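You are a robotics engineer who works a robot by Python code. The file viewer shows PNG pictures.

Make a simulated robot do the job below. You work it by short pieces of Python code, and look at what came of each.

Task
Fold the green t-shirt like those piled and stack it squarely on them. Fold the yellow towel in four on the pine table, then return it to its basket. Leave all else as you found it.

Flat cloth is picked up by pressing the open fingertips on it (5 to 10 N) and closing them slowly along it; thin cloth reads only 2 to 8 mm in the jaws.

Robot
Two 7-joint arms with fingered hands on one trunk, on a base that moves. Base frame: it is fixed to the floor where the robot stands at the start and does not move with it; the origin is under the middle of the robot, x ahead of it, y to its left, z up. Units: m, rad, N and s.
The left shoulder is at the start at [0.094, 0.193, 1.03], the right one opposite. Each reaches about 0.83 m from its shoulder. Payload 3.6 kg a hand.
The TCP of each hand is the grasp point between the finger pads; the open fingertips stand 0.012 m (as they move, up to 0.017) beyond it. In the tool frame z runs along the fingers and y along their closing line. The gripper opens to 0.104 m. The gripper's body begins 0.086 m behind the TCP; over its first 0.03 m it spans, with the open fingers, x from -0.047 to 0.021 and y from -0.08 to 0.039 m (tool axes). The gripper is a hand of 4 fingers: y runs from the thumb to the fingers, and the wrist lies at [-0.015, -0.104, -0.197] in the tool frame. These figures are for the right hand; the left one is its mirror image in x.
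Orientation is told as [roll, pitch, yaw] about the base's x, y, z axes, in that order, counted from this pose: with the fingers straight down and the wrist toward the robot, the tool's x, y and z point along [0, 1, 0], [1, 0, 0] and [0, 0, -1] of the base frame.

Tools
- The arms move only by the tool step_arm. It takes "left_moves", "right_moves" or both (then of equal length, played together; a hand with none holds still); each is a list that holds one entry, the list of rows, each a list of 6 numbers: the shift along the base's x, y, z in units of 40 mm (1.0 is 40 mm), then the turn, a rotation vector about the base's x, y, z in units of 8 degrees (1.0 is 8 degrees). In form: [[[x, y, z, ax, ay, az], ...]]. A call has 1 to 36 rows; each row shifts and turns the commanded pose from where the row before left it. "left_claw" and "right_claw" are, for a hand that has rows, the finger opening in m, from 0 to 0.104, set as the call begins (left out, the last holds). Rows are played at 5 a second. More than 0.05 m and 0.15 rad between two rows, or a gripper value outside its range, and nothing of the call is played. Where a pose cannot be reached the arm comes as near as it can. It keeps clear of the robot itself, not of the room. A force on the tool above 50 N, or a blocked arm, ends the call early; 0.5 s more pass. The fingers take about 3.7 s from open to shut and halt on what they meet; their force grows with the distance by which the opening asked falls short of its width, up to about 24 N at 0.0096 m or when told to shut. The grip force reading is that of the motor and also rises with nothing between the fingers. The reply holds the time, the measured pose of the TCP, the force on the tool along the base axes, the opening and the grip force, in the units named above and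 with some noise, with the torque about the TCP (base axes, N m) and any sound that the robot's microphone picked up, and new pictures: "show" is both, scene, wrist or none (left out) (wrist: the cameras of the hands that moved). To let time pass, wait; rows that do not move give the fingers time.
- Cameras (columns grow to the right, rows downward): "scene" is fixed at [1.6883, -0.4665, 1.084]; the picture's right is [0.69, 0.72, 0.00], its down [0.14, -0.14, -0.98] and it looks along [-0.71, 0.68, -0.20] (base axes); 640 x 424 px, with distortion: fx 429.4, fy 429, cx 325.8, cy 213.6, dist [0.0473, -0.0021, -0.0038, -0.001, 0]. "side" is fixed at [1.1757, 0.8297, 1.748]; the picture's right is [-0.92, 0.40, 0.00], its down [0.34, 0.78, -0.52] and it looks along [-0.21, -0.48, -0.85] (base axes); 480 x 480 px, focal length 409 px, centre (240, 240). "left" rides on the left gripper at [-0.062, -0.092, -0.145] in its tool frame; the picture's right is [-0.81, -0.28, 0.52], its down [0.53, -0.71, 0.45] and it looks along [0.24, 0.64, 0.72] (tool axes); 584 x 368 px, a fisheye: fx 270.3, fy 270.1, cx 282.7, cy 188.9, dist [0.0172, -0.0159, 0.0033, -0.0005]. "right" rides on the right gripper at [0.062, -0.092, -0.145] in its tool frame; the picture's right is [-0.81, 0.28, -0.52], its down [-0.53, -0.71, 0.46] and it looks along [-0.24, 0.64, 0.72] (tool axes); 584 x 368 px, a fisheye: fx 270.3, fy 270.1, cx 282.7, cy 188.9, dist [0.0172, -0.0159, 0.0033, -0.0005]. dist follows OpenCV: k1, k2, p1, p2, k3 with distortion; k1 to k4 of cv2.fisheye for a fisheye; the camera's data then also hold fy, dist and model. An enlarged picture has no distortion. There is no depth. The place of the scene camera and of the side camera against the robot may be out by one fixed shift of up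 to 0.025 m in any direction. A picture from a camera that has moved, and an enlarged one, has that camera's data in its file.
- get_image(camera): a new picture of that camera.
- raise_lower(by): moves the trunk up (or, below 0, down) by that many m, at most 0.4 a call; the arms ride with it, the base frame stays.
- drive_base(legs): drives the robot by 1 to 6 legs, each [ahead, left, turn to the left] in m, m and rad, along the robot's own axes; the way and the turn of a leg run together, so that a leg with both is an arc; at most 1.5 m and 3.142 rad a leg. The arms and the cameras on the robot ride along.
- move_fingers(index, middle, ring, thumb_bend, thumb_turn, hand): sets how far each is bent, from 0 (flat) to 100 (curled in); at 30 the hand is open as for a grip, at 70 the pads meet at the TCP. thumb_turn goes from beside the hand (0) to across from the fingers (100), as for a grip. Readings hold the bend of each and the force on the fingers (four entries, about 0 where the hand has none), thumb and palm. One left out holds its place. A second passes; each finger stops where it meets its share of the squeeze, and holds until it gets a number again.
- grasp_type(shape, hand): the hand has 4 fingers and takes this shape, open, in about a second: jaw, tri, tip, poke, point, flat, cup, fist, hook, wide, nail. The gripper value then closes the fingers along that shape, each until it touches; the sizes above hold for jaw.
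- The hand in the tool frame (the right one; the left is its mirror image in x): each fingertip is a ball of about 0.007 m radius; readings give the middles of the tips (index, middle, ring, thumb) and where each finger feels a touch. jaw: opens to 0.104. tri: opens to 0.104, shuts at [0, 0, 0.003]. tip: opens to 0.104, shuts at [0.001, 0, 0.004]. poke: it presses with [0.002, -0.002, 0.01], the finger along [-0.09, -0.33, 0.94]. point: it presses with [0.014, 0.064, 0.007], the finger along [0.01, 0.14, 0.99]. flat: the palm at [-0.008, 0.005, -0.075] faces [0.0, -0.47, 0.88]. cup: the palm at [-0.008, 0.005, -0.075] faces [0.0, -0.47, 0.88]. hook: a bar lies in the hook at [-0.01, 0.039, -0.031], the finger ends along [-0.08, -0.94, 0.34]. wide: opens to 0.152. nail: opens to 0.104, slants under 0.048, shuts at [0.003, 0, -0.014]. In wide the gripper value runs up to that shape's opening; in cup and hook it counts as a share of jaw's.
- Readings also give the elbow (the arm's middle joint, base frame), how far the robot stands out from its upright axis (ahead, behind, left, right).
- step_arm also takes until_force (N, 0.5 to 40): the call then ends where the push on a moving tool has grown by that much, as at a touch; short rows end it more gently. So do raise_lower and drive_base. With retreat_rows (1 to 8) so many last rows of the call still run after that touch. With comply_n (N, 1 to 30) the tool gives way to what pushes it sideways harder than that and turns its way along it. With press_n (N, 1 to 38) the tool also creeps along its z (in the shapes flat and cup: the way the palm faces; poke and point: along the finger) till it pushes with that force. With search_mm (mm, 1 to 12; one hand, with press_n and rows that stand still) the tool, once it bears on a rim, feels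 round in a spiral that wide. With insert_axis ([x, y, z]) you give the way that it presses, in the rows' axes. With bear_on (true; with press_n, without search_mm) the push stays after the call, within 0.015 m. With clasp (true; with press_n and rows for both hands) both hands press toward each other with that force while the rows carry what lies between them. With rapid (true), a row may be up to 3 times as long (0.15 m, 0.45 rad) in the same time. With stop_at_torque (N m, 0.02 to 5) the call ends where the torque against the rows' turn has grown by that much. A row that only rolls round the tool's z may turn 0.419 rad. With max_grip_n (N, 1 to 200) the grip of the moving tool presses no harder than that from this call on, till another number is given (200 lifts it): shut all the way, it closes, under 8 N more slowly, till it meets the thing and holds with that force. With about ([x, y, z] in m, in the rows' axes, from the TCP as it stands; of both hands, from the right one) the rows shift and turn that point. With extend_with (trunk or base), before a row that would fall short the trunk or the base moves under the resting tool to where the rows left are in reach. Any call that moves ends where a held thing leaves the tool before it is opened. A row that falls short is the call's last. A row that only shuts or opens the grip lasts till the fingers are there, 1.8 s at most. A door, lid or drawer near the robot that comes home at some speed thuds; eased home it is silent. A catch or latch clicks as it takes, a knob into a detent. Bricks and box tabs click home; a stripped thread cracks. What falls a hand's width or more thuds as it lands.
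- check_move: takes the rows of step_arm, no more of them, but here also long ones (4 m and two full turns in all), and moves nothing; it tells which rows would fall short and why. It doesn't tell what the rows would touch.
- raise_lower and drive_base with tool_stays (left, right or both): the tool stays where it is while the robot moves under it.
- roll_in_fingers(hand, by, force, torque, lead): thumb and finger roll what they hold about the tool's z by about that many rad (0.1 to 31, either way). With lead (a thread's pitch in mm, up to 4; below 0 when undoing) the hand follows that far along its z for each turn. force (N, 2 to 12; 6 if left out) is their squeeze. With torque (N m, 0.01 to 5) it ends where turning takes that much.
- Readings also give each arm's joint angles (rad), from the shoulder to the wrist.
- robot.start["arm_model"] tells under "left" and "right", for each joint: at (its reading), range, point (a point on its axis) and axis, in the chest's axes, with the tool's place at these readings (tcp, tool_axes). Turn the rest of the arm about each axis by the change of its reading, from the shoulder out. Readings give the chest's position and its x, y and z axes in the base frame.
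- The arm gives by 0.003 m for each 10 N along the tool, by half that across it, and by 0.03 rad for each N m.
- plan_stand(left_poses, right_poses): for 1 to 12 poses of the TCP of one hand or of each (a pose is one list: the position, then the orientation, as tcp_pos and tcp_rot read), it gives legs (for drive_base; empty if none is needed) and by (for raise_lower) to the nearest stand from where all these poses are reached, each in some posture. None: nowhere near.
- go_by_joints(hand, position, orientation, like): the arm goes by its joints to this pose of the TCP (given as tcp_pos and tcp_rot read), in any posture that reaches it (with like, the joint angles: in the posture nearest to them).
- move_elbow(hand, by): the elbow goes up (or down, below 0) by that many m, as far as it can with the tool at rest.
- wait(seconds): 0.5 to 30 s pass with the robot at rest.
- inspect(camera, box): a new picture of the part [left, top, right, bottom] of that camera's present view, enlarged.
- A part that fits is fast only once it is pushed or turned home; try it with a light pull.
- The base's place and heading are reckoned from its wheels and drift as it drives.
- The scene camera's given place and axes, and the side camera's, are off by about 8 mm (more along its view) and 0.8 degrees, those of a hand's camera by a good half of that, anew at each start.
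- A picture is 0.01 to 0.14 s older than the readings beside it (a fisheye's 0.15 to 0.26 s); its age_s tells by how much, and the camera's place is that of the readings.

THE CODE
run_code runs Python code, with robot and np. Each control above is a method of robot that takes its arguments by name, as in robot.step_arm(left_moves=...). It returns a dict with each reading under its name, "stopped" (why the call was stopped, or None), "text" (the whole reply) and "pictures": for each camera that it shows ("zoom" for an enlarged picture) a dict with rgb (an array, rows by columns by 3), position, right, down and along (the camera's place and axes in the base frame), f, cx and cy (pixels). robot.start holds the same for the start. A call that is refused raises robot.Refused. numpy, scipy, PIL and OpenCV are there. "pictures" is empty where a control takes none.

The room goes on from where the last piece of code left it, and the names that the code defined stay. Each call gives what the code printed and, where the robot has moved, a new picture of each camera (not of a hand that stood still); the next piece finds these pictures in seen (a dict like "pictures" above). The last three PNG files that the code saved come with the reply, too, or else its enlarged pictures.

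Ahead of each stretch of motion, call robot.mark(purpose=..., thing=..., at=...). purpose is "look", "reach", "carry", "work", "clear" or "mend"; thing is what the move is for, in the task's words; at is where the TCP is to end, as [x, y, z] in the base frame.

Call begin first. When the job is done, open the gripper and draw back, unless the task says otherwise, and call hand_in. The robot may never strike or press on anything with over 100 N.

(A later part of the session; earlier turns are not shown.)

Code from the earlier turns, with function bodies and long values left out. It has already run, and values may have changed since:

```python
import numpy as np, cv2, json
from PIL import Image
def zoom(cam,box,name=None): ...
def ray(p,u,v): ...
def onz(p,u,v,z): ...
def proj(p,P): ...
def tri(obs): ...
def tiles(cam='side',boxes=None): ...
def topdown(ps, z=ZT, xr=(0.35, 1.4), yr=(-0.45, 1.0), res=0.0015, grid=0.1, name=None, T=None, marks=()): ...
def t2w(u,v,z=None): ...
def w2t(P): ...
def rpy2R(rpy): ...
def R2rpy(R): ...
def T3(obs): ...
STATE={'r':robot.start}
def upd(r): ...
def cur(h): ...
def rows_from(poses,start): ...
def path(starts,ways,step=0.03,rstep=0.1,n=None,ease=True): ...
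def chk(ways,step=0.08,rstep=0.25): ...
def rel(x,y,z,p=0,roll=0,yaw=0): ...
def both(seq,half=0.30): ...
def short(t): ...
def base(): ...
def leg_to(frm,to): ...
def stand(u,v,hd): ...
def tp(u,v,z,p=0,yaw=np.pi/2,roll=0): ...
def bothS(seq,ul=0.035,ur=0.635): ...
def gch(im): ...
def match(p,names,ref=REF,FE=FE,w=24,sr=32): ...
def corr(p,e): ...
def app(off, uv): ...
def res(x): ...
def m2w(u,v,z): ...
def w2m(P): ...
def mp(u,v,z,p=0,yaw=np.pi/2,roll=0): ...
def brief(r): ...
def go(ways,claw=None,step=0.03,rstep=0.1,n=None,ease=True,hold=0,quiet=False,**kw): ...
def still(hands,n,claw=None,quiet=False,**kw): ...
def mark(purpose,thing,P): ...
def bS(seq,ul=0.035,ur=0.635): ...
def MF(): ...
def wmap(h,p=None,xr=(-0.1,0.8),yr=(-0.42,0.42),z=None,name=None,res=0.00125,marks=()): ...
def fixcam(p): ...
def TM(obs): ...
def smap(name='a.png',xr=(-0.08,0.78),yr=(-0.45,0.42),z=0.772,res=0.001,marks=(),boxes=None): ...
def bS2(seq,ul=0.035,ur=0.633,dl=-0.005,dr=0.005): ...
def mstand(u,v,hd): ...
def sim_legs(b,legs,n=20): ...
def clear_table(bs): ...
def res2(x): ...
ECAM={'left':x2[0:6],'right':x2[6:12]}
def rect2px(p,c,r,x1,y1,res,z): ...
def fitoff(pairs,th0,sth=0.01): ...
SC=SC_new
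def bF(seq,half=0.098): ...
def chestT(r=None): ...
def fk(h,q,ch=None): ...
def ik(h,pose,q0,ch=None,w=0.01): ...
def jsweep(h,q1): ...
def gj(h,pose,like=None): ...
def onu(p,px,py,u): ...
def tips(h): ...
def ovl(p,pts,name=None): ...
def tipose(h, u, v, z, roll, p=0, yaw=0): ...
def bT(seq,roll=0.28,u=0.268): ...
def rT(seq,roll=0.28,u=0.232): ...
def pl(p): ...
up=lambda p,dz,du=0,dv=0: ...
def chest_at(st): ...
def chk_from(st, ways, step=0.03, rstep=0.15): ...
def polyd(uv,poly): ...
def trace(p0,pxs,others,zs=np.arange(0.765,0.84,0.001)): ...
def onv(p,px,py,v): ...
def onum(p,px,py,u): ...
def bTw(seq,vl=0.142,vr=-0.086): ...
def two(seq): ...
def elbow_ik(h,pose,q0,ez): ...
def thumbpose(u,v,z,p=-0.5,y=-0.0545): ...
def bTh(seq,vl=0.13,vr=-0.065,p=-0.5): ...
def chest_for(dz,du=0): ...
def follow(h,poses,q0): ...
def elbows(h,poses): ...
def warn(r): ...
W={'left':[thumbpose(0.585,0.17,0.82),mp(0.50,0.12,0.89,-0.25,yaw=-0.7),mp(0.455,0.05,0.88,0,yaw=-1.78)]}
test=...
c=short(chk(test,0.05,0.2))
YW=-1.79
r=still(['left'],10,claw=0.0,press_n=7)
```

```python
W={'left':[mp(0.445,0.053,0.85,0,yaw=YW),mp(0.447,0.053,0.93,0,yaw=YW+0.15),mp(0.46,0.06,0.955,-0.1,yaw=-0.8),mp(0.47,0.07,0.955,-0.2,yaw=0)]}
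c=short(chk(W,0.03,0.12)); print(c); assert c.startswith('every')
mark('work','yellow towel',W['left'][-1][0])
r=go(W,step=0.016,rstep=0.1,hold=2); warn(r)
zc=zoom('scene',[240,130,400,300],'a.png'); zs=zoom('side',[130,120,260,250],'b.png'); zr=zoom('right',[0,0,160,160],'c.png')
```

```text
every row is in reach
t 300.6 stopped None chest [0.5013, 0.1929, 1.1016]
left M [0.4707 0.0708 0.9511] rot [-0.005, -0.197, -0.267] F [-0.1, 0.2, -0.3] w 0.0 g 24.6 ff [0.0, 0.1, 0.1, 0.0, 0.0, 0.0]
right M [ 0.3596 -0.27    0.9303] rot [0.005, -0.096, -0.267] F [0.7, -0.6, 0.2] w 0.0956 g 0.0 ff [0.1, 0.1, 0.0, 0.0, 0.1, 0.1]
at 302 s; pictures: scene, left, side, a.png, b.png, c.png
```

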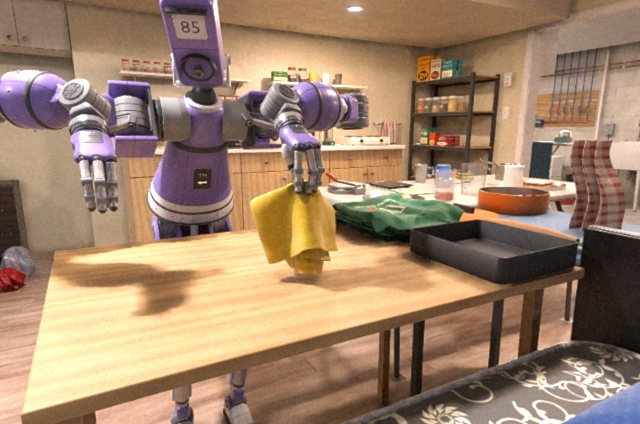

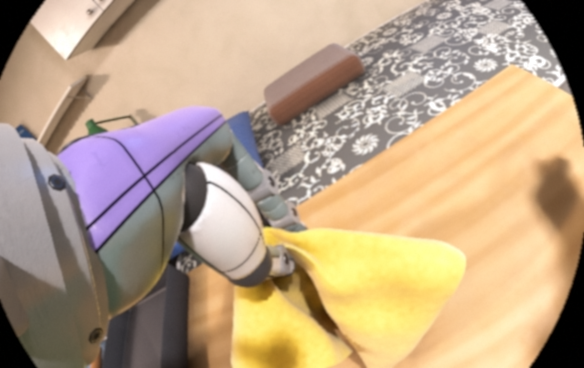

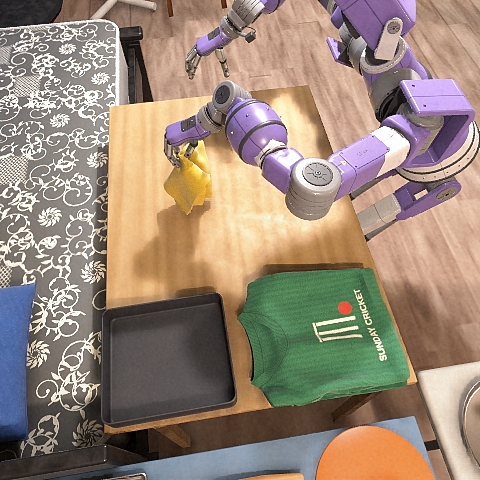

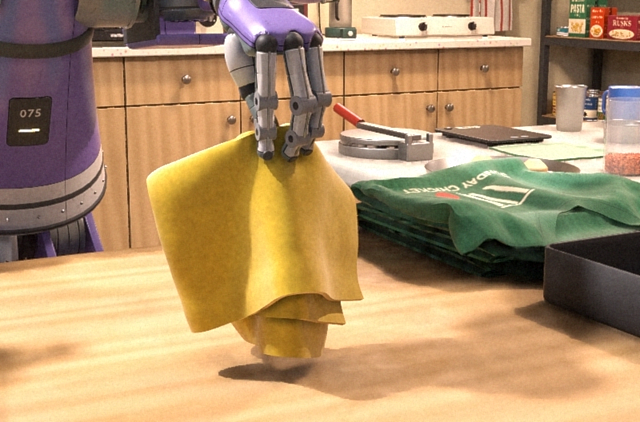

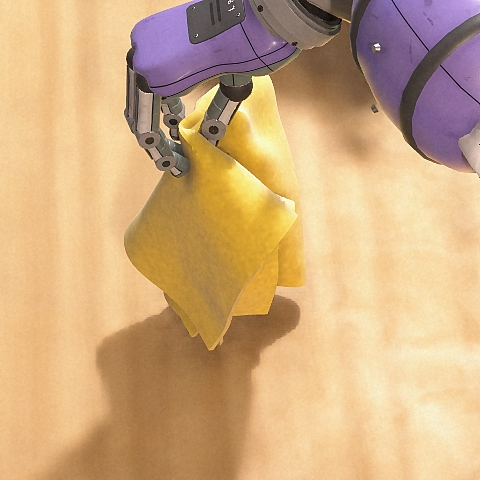

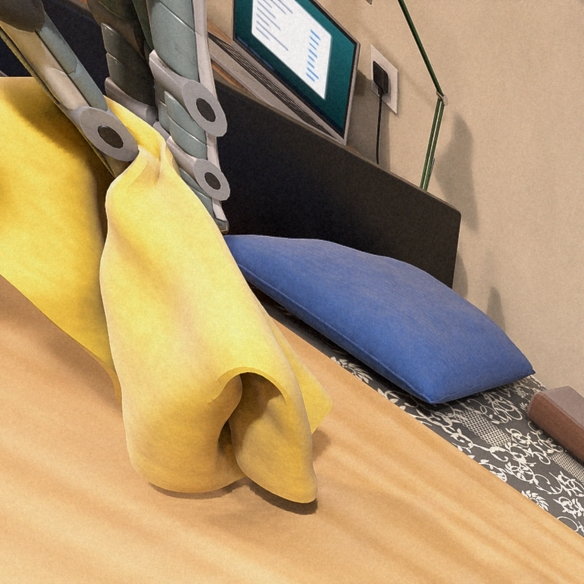

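```python
zr=zoom('right',[30,0,190,150]); zl=zoom('left',[200,190,500,368]); zc=zoom('scene',[245,170,345,285]); zs=zoom('side',[155,135,225,220])
Image.fromarray(np.hstack([zl['rgb'],zr['rgb']])).save('a.png'); Image.fromarray(zc['rgb']).save('b.png'); Image.fromarray(zs['rgb']).save('c.png')
```

```text
at 302 s; pictures: a.png, b.png, c.png
```

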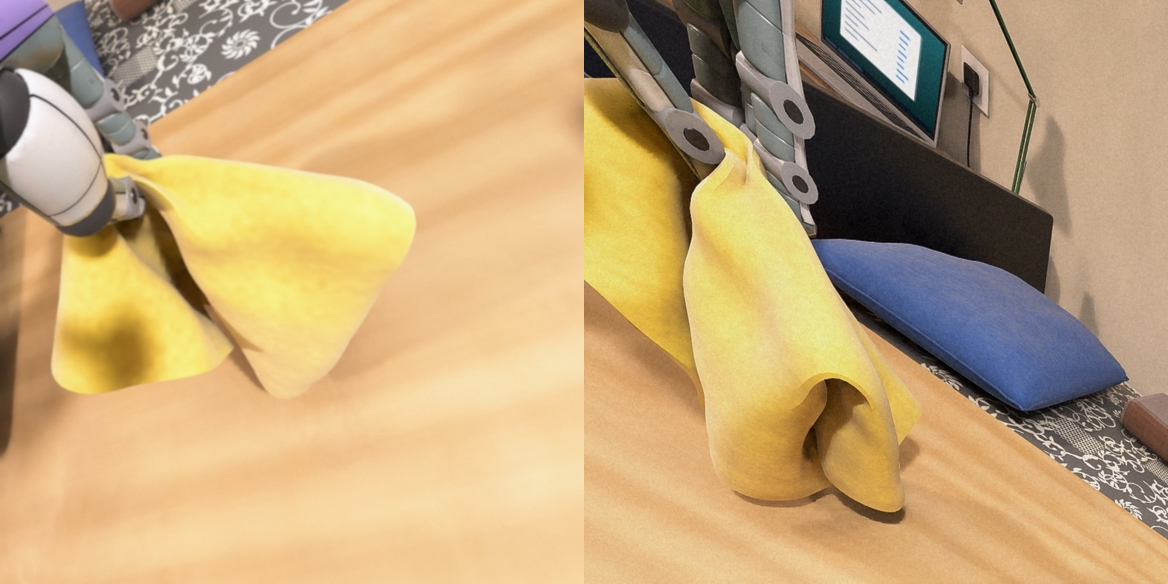

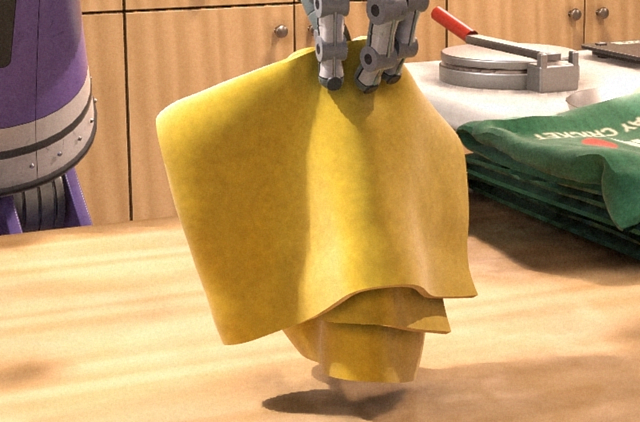

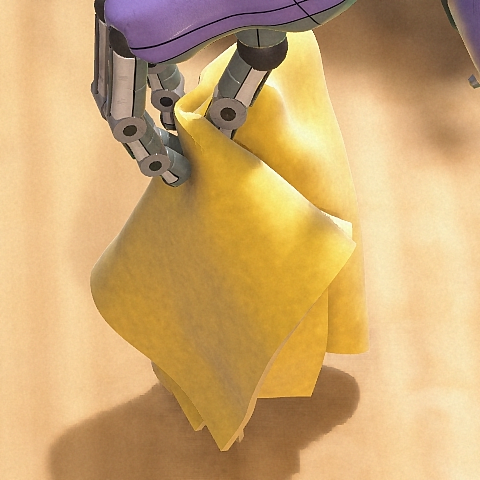

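```python
import inspect as _i
from PIL import Image
ims={}
for c in ['scene','side','left','right']:
    r=robot.get_image(camera=c); ims[c]=r['pictures'][c]
W=Image.new('RGB',(1240,860))
W.paste(Image.fromarray(ims['scene']['rgb']),(0,0))
W.paste(Image.fromarray(ims['side']['rgb']),(700,0))
W.paste(Image.fromarray(ims['left']['rgb']),(0,485))
W.paste(Image.fromarray(ims['right']['rgb']),(620,485))
W.save('/tmp/all.png')
print(r['text'][:1500])
```

```text
taken
at 302 s; pictures: all.png
```

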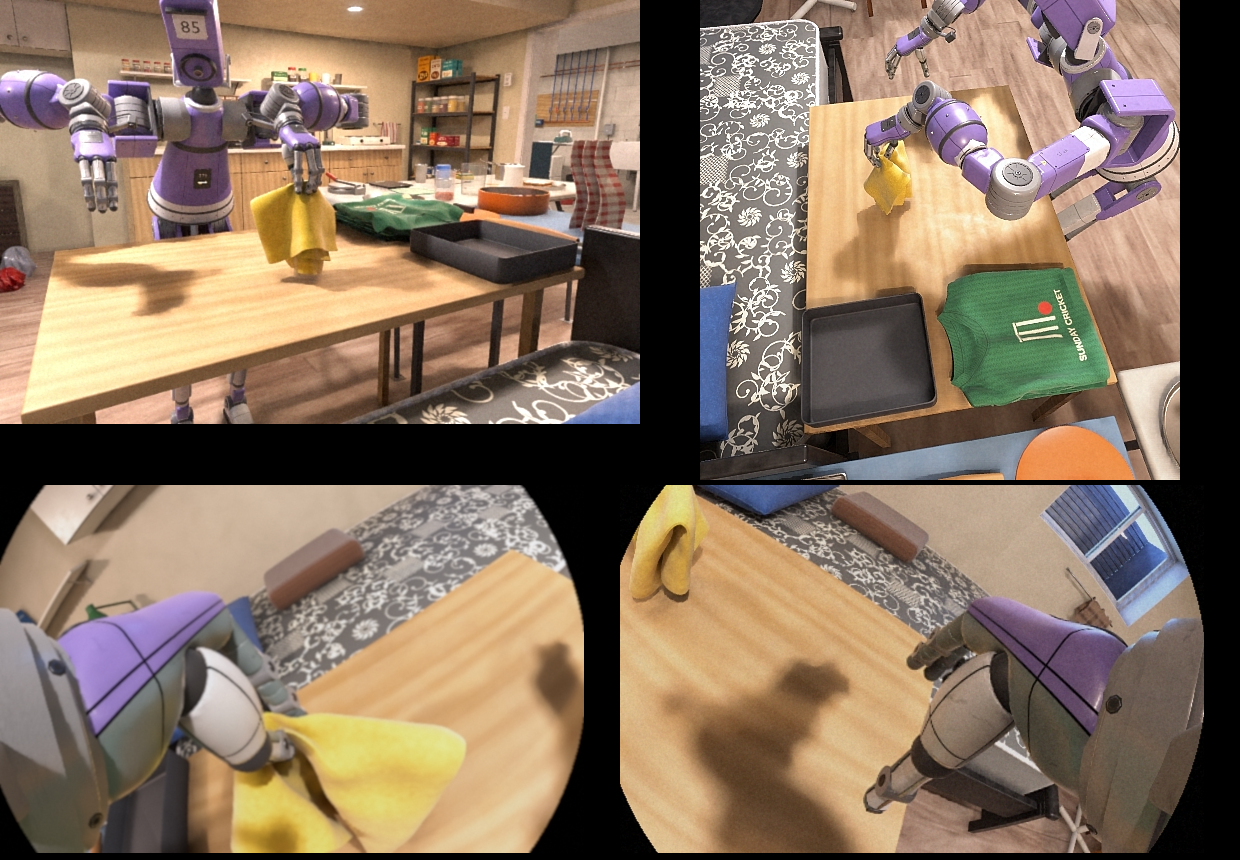

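```python
za=zoom('scene',[225,165,365,295]); zb=zoom('side',[130,120,250,240]); zc_=zoom('right',[0,0,130,130]); zd=zoom('left',[200,190,500,368])
def fit(p,w):
    im=Image.fromarray(p['rgb']); return im.resize((w,int(im.height*w/im.width)))
W=Image.new('RGB',(1300,1150))
W.paste(fit(za,640),(0,0));W.paste(fit(zb,600),(650,0));W.paste(fit(zc_,520),(0,610));W.paste(fit(zd,760),(530,610))
W.save('/tmp/all.png')
print(STATE['r']['text'])
```

```text
t: 300.6
left_tcp_pos: [1.0477, 0.1104, 0.9511]
left_tcp_rot: [-0.005, -0.197, -0.267]
left_wrist_force: [-0.1, 0.2, -0.3]
left_mean force: [-0.05, 0.24, -0.24]
left_torque: [0.0, 0.0, -0.07]
left_grip_width: 0.0
left_grasp_force: 24.6
left_shape: jaw
left_bend: [71.0, 70.0, 71.0, 64.0, 100.0]
left_finger forces: [0.0, 0.1, 0.1, 0.0, 0.0, 0.0]
left_fingertips: [[-0.005, -0.0015, 0.0028], [0.0128, 0.0029, 0.005], [0.0282, 0.002, 0.0011], [0.0101, -0.0153, 0.0023]]
left_joint angles: [2.241, 0.604, -1.578, 1.852, 0.843, -1.347, 1.342]
left_elbow: [0.872, 0.449, 1.115]
right_tcp_pos: [0.8475, -0.1909, 0.9303]
right_tcp_rot: [0.005, -0.096, -0.267]
right_wrist_force: [0.7, -0.6, 0.2]
right_mean force: [0.77, -0.53, 0.31]
right_torque: [0.07, 0.12, 0.04]
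right_grip_width: 0.0956
right_grasp_force: 0.0
right_shape: jaw
right_bend: [33.0, 33.0, 34.0, 33.0, 98.0]
right_finger forces: [0.1, 0.1, 0.0, 0.0, 0.1, 0.1]
right_fingertips: [[0.0068, 0.0541, 0.0045], [-0.0103, 0.0544, 0.0035], [-0.0278, 0.0546, 0.0009], [-0.0003, -0.0551, 0.0029]]
right_joint angles: [2.606, 1.365, -1.974, 2.241, -2.082, 1.089, -2.126]
right_elbow: [0.469, -0.309, 1.12]
left joints allow a turn about the tool's z of: [2.618, -2.443]
trunk travel left (down, up): [-0.32, 0.216]
robot x, y, heading: [0.437, 0.2086, -0.272]
stands out: [0.65, 0.28, 0.4, 0.56]
chest position: [0.5013, 0.1929, 1.1016]
chest axes: [[0.8067, -0.2235, -0.5471], [0.267, 0.9637, 0.0001], [0.5273, -0.1461, 0.837]]
at 302 s; pictures: all.png
```

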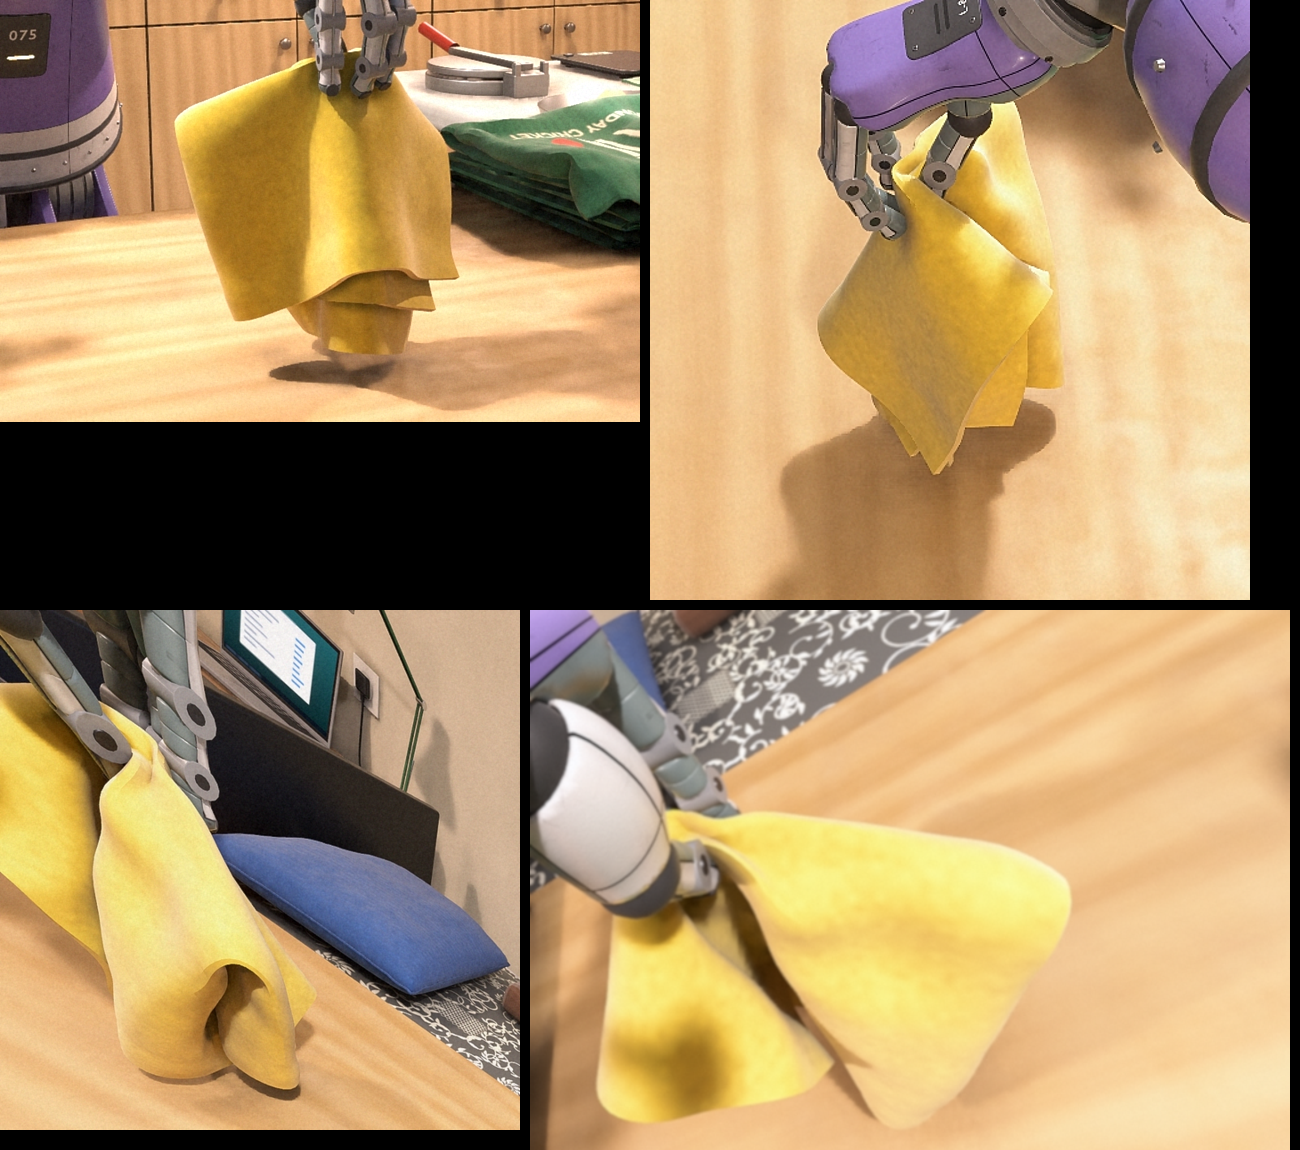

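```python
print([p['rgb'].shape for p in (za,zb,zc_,zd)])
def sc(p,w,x,y): 
    k=p['rgb'].shape[1]/w; return (x*k,y*k)
A=fixcam(za); B=fixcam(zb); Cc=corr(zc_,ECAM['right']); D=corr(zd,ECAM['left'])
print('ridge end top',TM([(A,*sc(za,640,180,112)),(Cc,*sc(zc_,520,228,345)),(D,*sc(zd,760,528,262))]))
print('ridge end top',TM([(A,*sc(za,640,180,112)),(Cc,*sc(zc_,520,228,345))]))
print('near right bottom',TM([(Cc,*sc(zc_,520,160,470)),(D,*sc(zd,760,360,515))]))
print('far right bottom',TM([(Cc,*sc(zc_,520,285,478)),(A,*sc(za,640,236,319))]))
print('far left bottom',TM([(B,*sc(zb,600,286,473)),(A,*sc(za,640,458,277))]))
print('left ridge end',TM([(B,*sc(zb,600,399,275)),(A,*sc(za,640,447,150))]))
print('TCP',w2m(cur('left')[0]))
```

```text
[(422, 640, 3), (480, 480, 3), (584, 584, 3), (584, 584, 3)]
ridge end top (array([ 0.4114, -0.0174,  0.9263]), [0.0017, 0.0035, 0.0035])
ridge end top (array([ 0.408 , -0.0167,  0.9256]), [0.0013, 0.0013])
near right bottom (array([0.4082, 0.0936, 0.7529]), [0.0064, 0.0064])
far right bottom (array([0.4429, 0.0064, 0.7928]), [0.0038, 0.0038])
far left bottom (array([0.4777, 0.1515, 0.8062]), [0.0012, 0.0012])
left ridge end (array([0.4213, 0.1433, 0.9057]), [0.0331, 0.0331])
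TCP [0.47067329 0.07084404 0.9511    ]
at 302 s; pictures: none, as the robot has not moved
```

```python
def camp(h,pose):
    return pose[0]+pose[1]@np.array([-0.062 if h=='left' else 0.062,-0.092,-0.145])
def back(pose,d): return (pose[0]-pose[1][:,2]*d,pose[1])
L0=cur('left')
G=mp(0.428,0.012,0.921,-0.1,-0.3,1.05)
PG=back(G,0.075)
print('cam dist',np.linalg.norm(camp('left',L0)-camp('right',G)), 'tcp dist',np.linalg.norm(L0[0]-G[0]))
print(short(chk({'right':[PG,G]},0.04,0.15)))
def pair(u,v,z,al,p,rl,rr,d=0.078,yw=0.0):
    # left TCP at u,v,z ; right TCP d along the ridge to the right, ridge tilt al
    return mp(u,v,z,p,0,rl), mp(u+d*np.cos(al)*np.sin(yw),v-d*np.cos(al)*np.cos(yw),z-d*np.sin(al),p,0,rr)
seq=[pair(0.53,0.13,0.985,-0.45,-0.25,-0.5,0.42),pair(0.53,0.125,0.94,-0.42,-0.25,-0.48,0.45),pair(0.485,0.095,0.875,-0.3,-0.3,-0.38,0.55),pair(0.43,0.06,0.825,-0.12,-0.4,-0.27,0.65),pair(0.385,0.03,0.803,0,-0.45,-0.2,0.72)]
for a,b in seq: print(round(np.linalg.norm(camp('left',a)-camp('right',b)),3),end=' ')
print()
print(short(chk({'right':[PG,G]+[s[1] for s in seq],'left':[L0,L0]+[s[0] for s in seq]},0.04,0.15)))
```

```text
cam dist 0.0866491820827616 tcp dist 0.07927908798128294
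every row is in reach
0.095 0.097 0.097 0.096 0.096 
every row is in reach
at 302 s; pictures: scene, side
```

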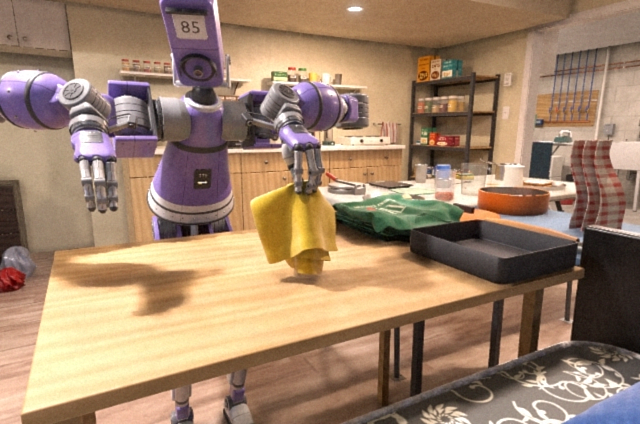

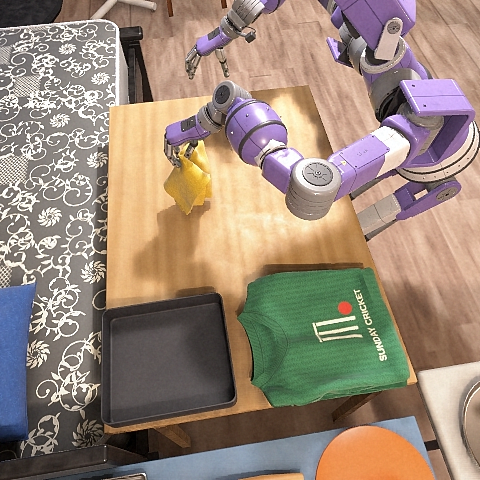

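```python
mark('reach','yellow towel',G[0])
r=go({'right':[PG]},claw=0.08,step=0.035,rstep=0.12)
z1=zoom('right',[170,40,420,290]); z2=zoom('scene',[185,120,365,300])
W=Image.new('RGB',(1300,640)); W.paste(fit(z1,640),(0,0)); W.paste(fit(z2,650),(645,0)); W.save('/tmp/all.png')
```

```text
t 304.4 stopped None chest [0.5012, 0.193, 1.1017]
left M [0.4707 0.0707 0.951 ] rot [-0.003, -0.197, -0.267] F [-0.2, 0.5, -0.1] w 0.0 g 23.8 ff [0.1, 0.0, 0.0, 0.1, 0.1, 0.1]
right M [ 0.4058 -0.0484  0.9577] rot [1.046, -0.1, -0.571] F [1.7, -1.1, 0.0] w 0.0832 g 0.1 ff [0.1, 0.0, 0.0, 0.0, 0.0, 0.0]
at 305 s; pictures: scene, right, side, all.png
```

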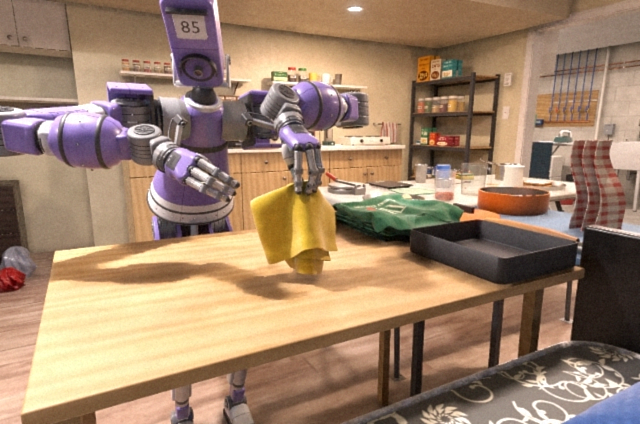

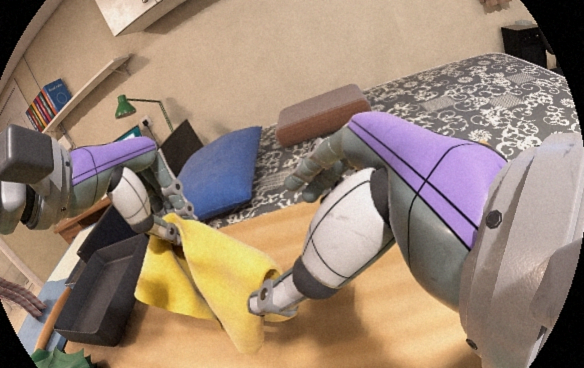

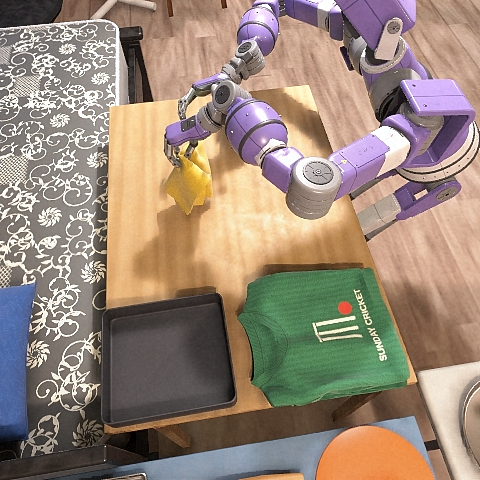

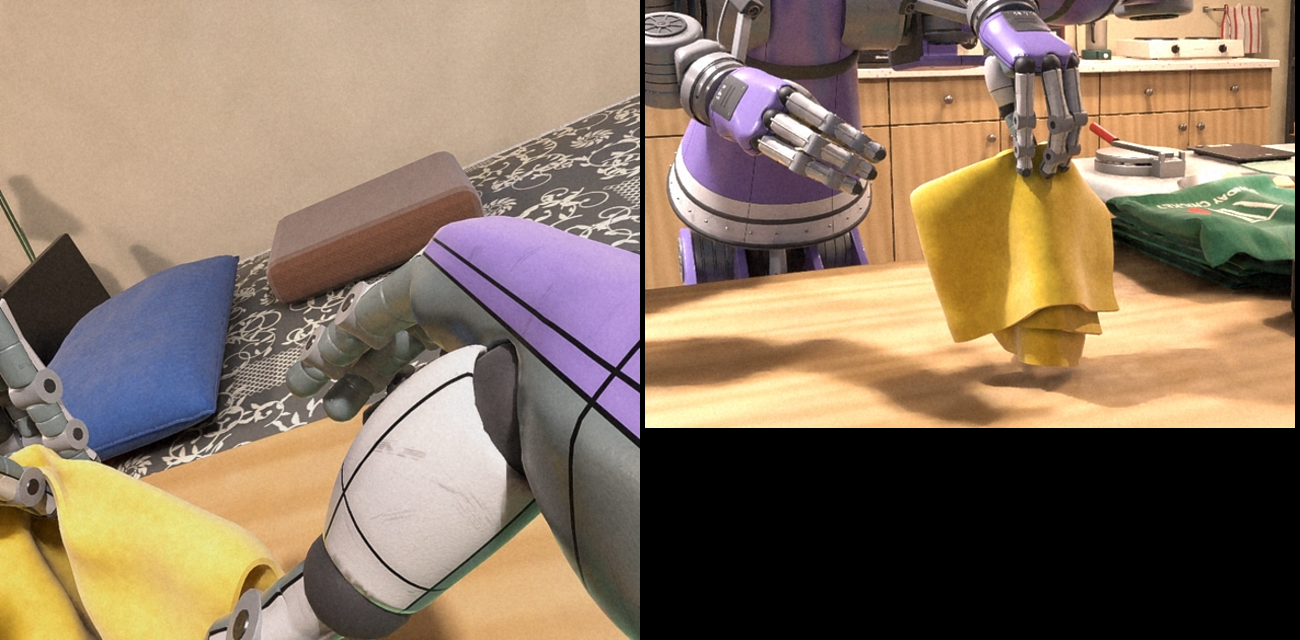

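```python
z1=zoom('right',[150,190,330,368]); z3=zoom('left',[280,150,520,368])
W=Image.new('RGB',(1300,640)); W.paste(fit(z1,640),(0,0)); W.paste(fit(z3,640),(645,0)); W.save('/tmp/all.png')
```

```text
(p, pts, name=None)
at 305 s; pictures: all.png
```

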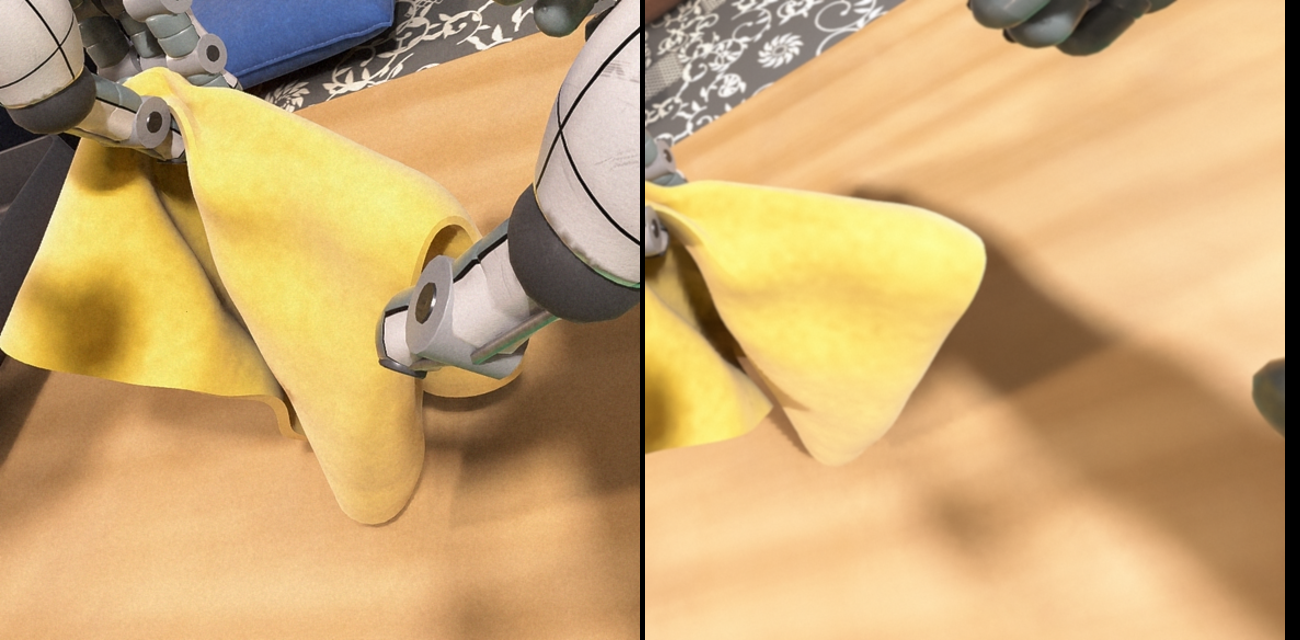

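```python
R1=corr(z1,ECAM['right']); L1=corr(z3,ECAM['left']); S1=fixcam(z2)
print(TM([(R1,*sc(z1,640,455,217)),(L1,*sc(z3,640,335,240)),(S1,*sc(z2,650,271,186))]))
print(TM([(R1,*sc(z1,640,455,217)),(S1,*sc(z2,650,271,186))]))
def tp(pose,op):
    return [pose[0]+pose[1]@np.array(t) for t in ([0.006,op/2+0.007,0.003],[-0.011,op/2+0.007,0.003],[-0.028,op/2+0.007,0],[0,-op/2-0.007,0.002],[0,0,0])]
def ov(pc,pts):
    im=pc['rgb'].copy()
    for P in pts:
        u,v=proj(pc,P)[0]; cv2.circle(im,(int(round(u)),int(round(v))),4,(255,0,0),-1)
    return dict(rgb=im)
pts=tp(G,0.08)
W=Image.new('RGB',(1300,1080)); W.paste(fit(ov(R1,pts),640),(0,0)); W.paste(fit(ov(L1,pts),640),(645,0)); W.paste(fit(ov(S1,pts),640),(0,645)); W.save('/tmp/all.png')
```

```text
(array([ 0.4138, -0.0212,  0.9242]), [0.0064, 0.002, 0.0051])
(array([ 0.4133, -0.0224,  0.9247]), [0.0056, 0.0056])
at 305 s; pictures: all.png
```

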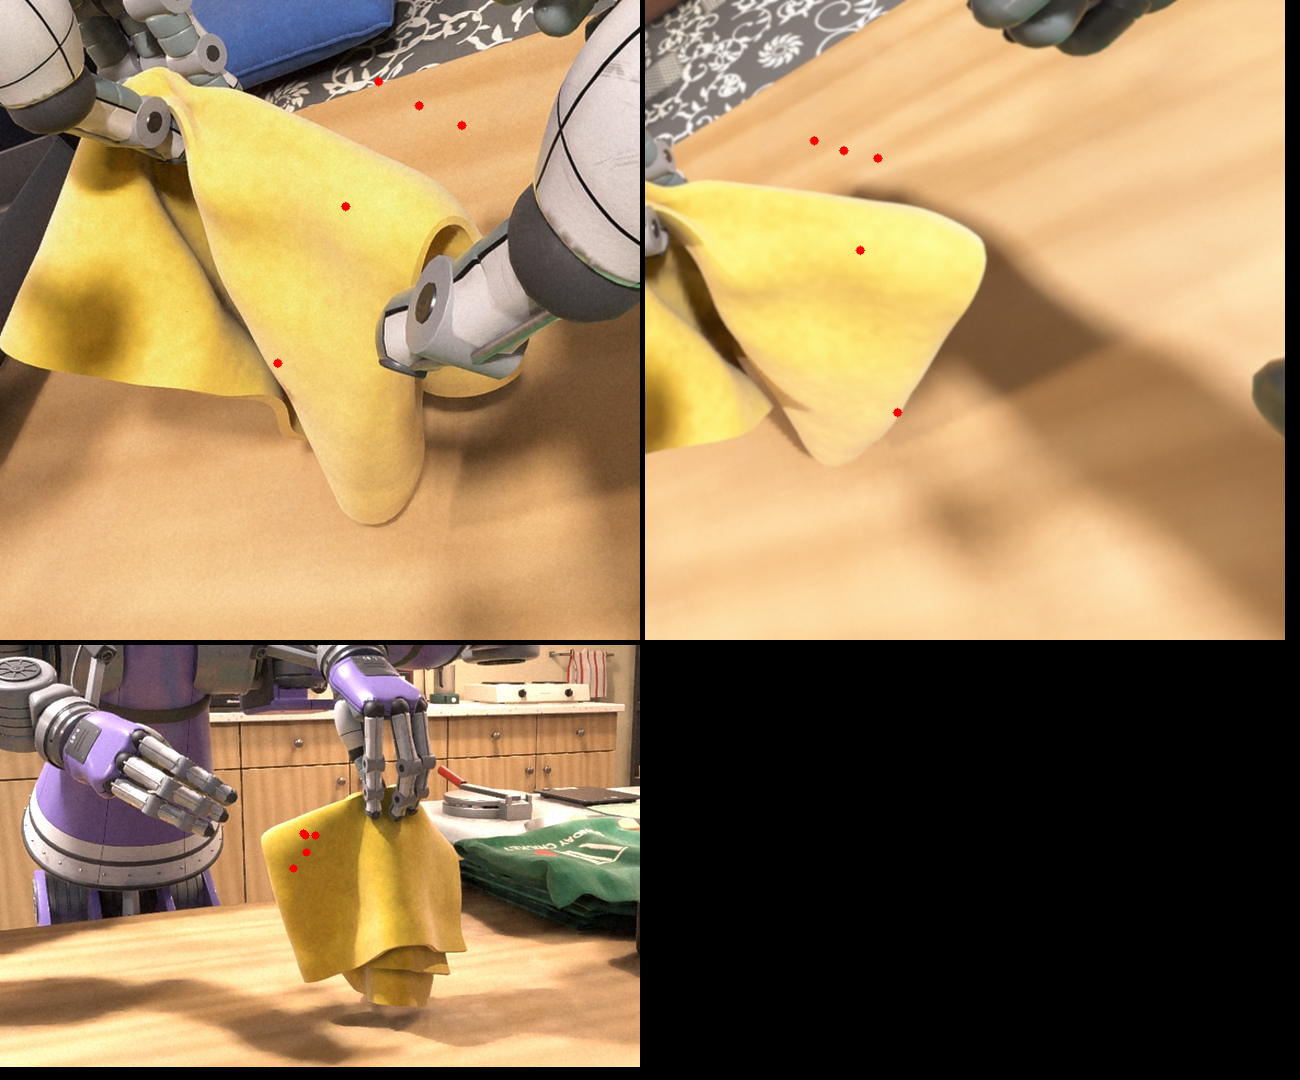

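```python
G=mp(0.428,0.009,0.916,-0.1,-0.3,1.05)
mark('reach','yellow towel',G[0])
r=go({'right':[G]},step=0.02,rstep=0.1,quiet=True); brief(r)
if not r['stopped']:
    r=still(['right'],12,claw=0.0)
    print(r['right_fingertips'])
z1=zoom('right',[130,130,370,368]); z2=zoom('scene',[205,130,365,300])
W=Image.new('RGB',(1300,640)); W.paste(fit(z1,640),(0,0)); W.paste(fit(z2,650),(645,0)); W.save('/tmp/all.png')
```

```text
t 307.1 stopped None chest [0.5015, 0.1929, 1.1003]
left M [0.4707 0.0707 0.9512] rot [-0.003, -0.197, -0.267] F [-0.1, 0.4, -0.5] w 0.0 g 24.2 ff [0.1, 0.0, 0.0, 0.0, 0.0, 0.0]
right M [0.4275 0.0083 0.9166] rot [1.049, -0.099, -0.572] F [1.5, -1.2, 0.0] w 0.0832 g 0.0 ff [0.1, 0.0, 0.0, 0.0, 0.0, 0.1]
t 312.8 stopped None chest [0.5015, 0.1929, 1.1003]
left M [0.4707 0.0707 0.9512] rot [-0.003, -0.197, -0.267] F [0.0, 0.2, -0.6] w 0.0 g 23.4 ff [0.0, 0.0, 0.0, 0.0, 0.0, 0.0]
right M [0.4277 0.0087 0.9168] rot [1.051, -0.101, -0.572] F [1.6, -1.1, 0.1] w 0.0 g 24.4 ff [0.0, 0.0, 0.1, 0.0, 0.0, 0.1]
[[0.0064, 0.0036, 0.0045], [-0.0129, 0.004, 0.0057], [-0.0279, 0.0009, 0.0012], [-0.0012, -0.0154, 0.0042]]
at 313 s; pictures: scene, right, side, all.png
```

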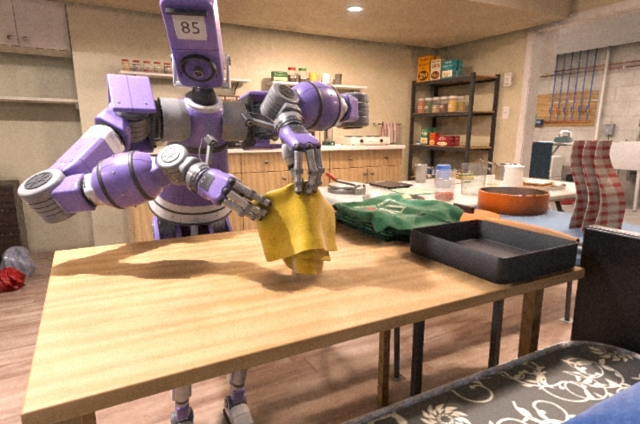

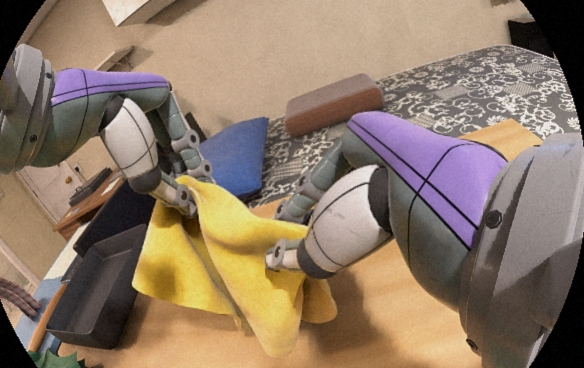

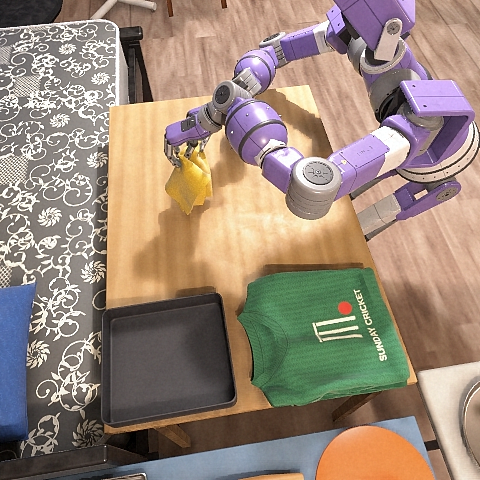

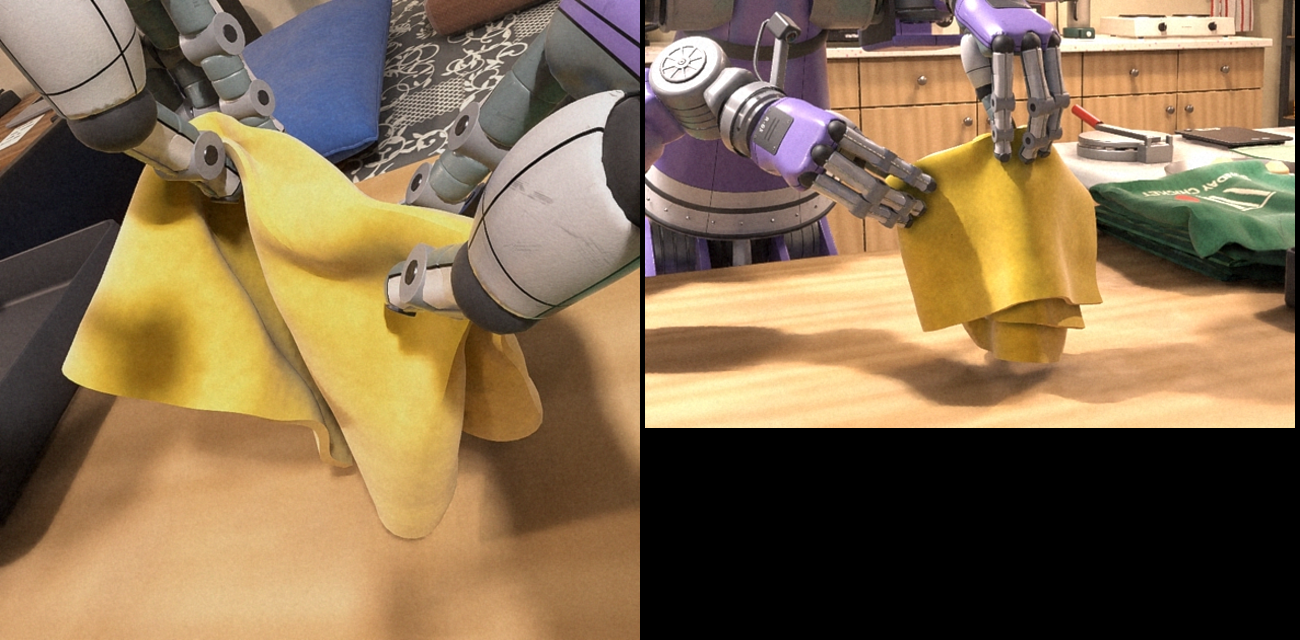

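```python
w1=(mp(0.497,0.098,0.972,-0.22,0,-0.22), mp(0.472,0.020,0.968,-0.17,-0.15,0.78))
w2=pair(0.53,0.13,0.985,-0.45,-0.25,-0.47,0.42,d=0.083)
print(np.linalg.norm(w1[0][0]-w1[1][0]), np.linalg.norm(camp('left',w1[0])-camp('right',w1[1])), np.linalg.norm(camp('left',w2[0])-camp('right',w2[1])))
ways={'left':[w1[0],w2[0]],'right':[w1[1],w2[1]]}
print(short(chk(ways,0.03,0.12)))
mark('work','yellow towel',w2[0][0])
r=go(ways,step=0.02,rstep=0.075,hold=2)
def four(bs=[205,130,385,300],bd=[110,100,260,250],br=[130,130,370,368],bl=[200,130,440,368]):
    global za,zb,zc_,zd
    za=zoom('scene',bs); zb=zoom('side',bd); zc_=zoom('right',br); zd=zoom('left',bl)
    W=Image.new('RGB',(1290,1210))
    W.paste(fit(za,640),(0,0));W.paste(fit(zb,600),(650,0));W.paste(fit(zc_,600),(0,605));W.paste(fit(zd,600),(650,605))
    W.save('/tmp/all.png')
four(bs=[235,130,415,300])
```

```text
0.08274240405620319 0.09330622712173904 0.09552770851413377
every row is in reach
t 315.8 stopped None chest [0.5014, 0.1928, 1.1003]
left M [0.5303 0.1294 0.9872] rot [-0.476, -0.251, -0.269] F [0.1, -2.4, 2.4] w 0.0 g 23.9 ff [0.0, 0.0, 0.1, 0.0, 0.0, 0.1]
right M [0.5297 0.0567 1.0199] rot [0.421, -0.25, -0.272] F [0.8, 2.3, -2.6] w 0.0 g 23.6 ff [0.1, 0.0, 0.0, 0.0, 0.0, 0.1]
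at 317 s; pictures: scene, right, left, side, all.png
```

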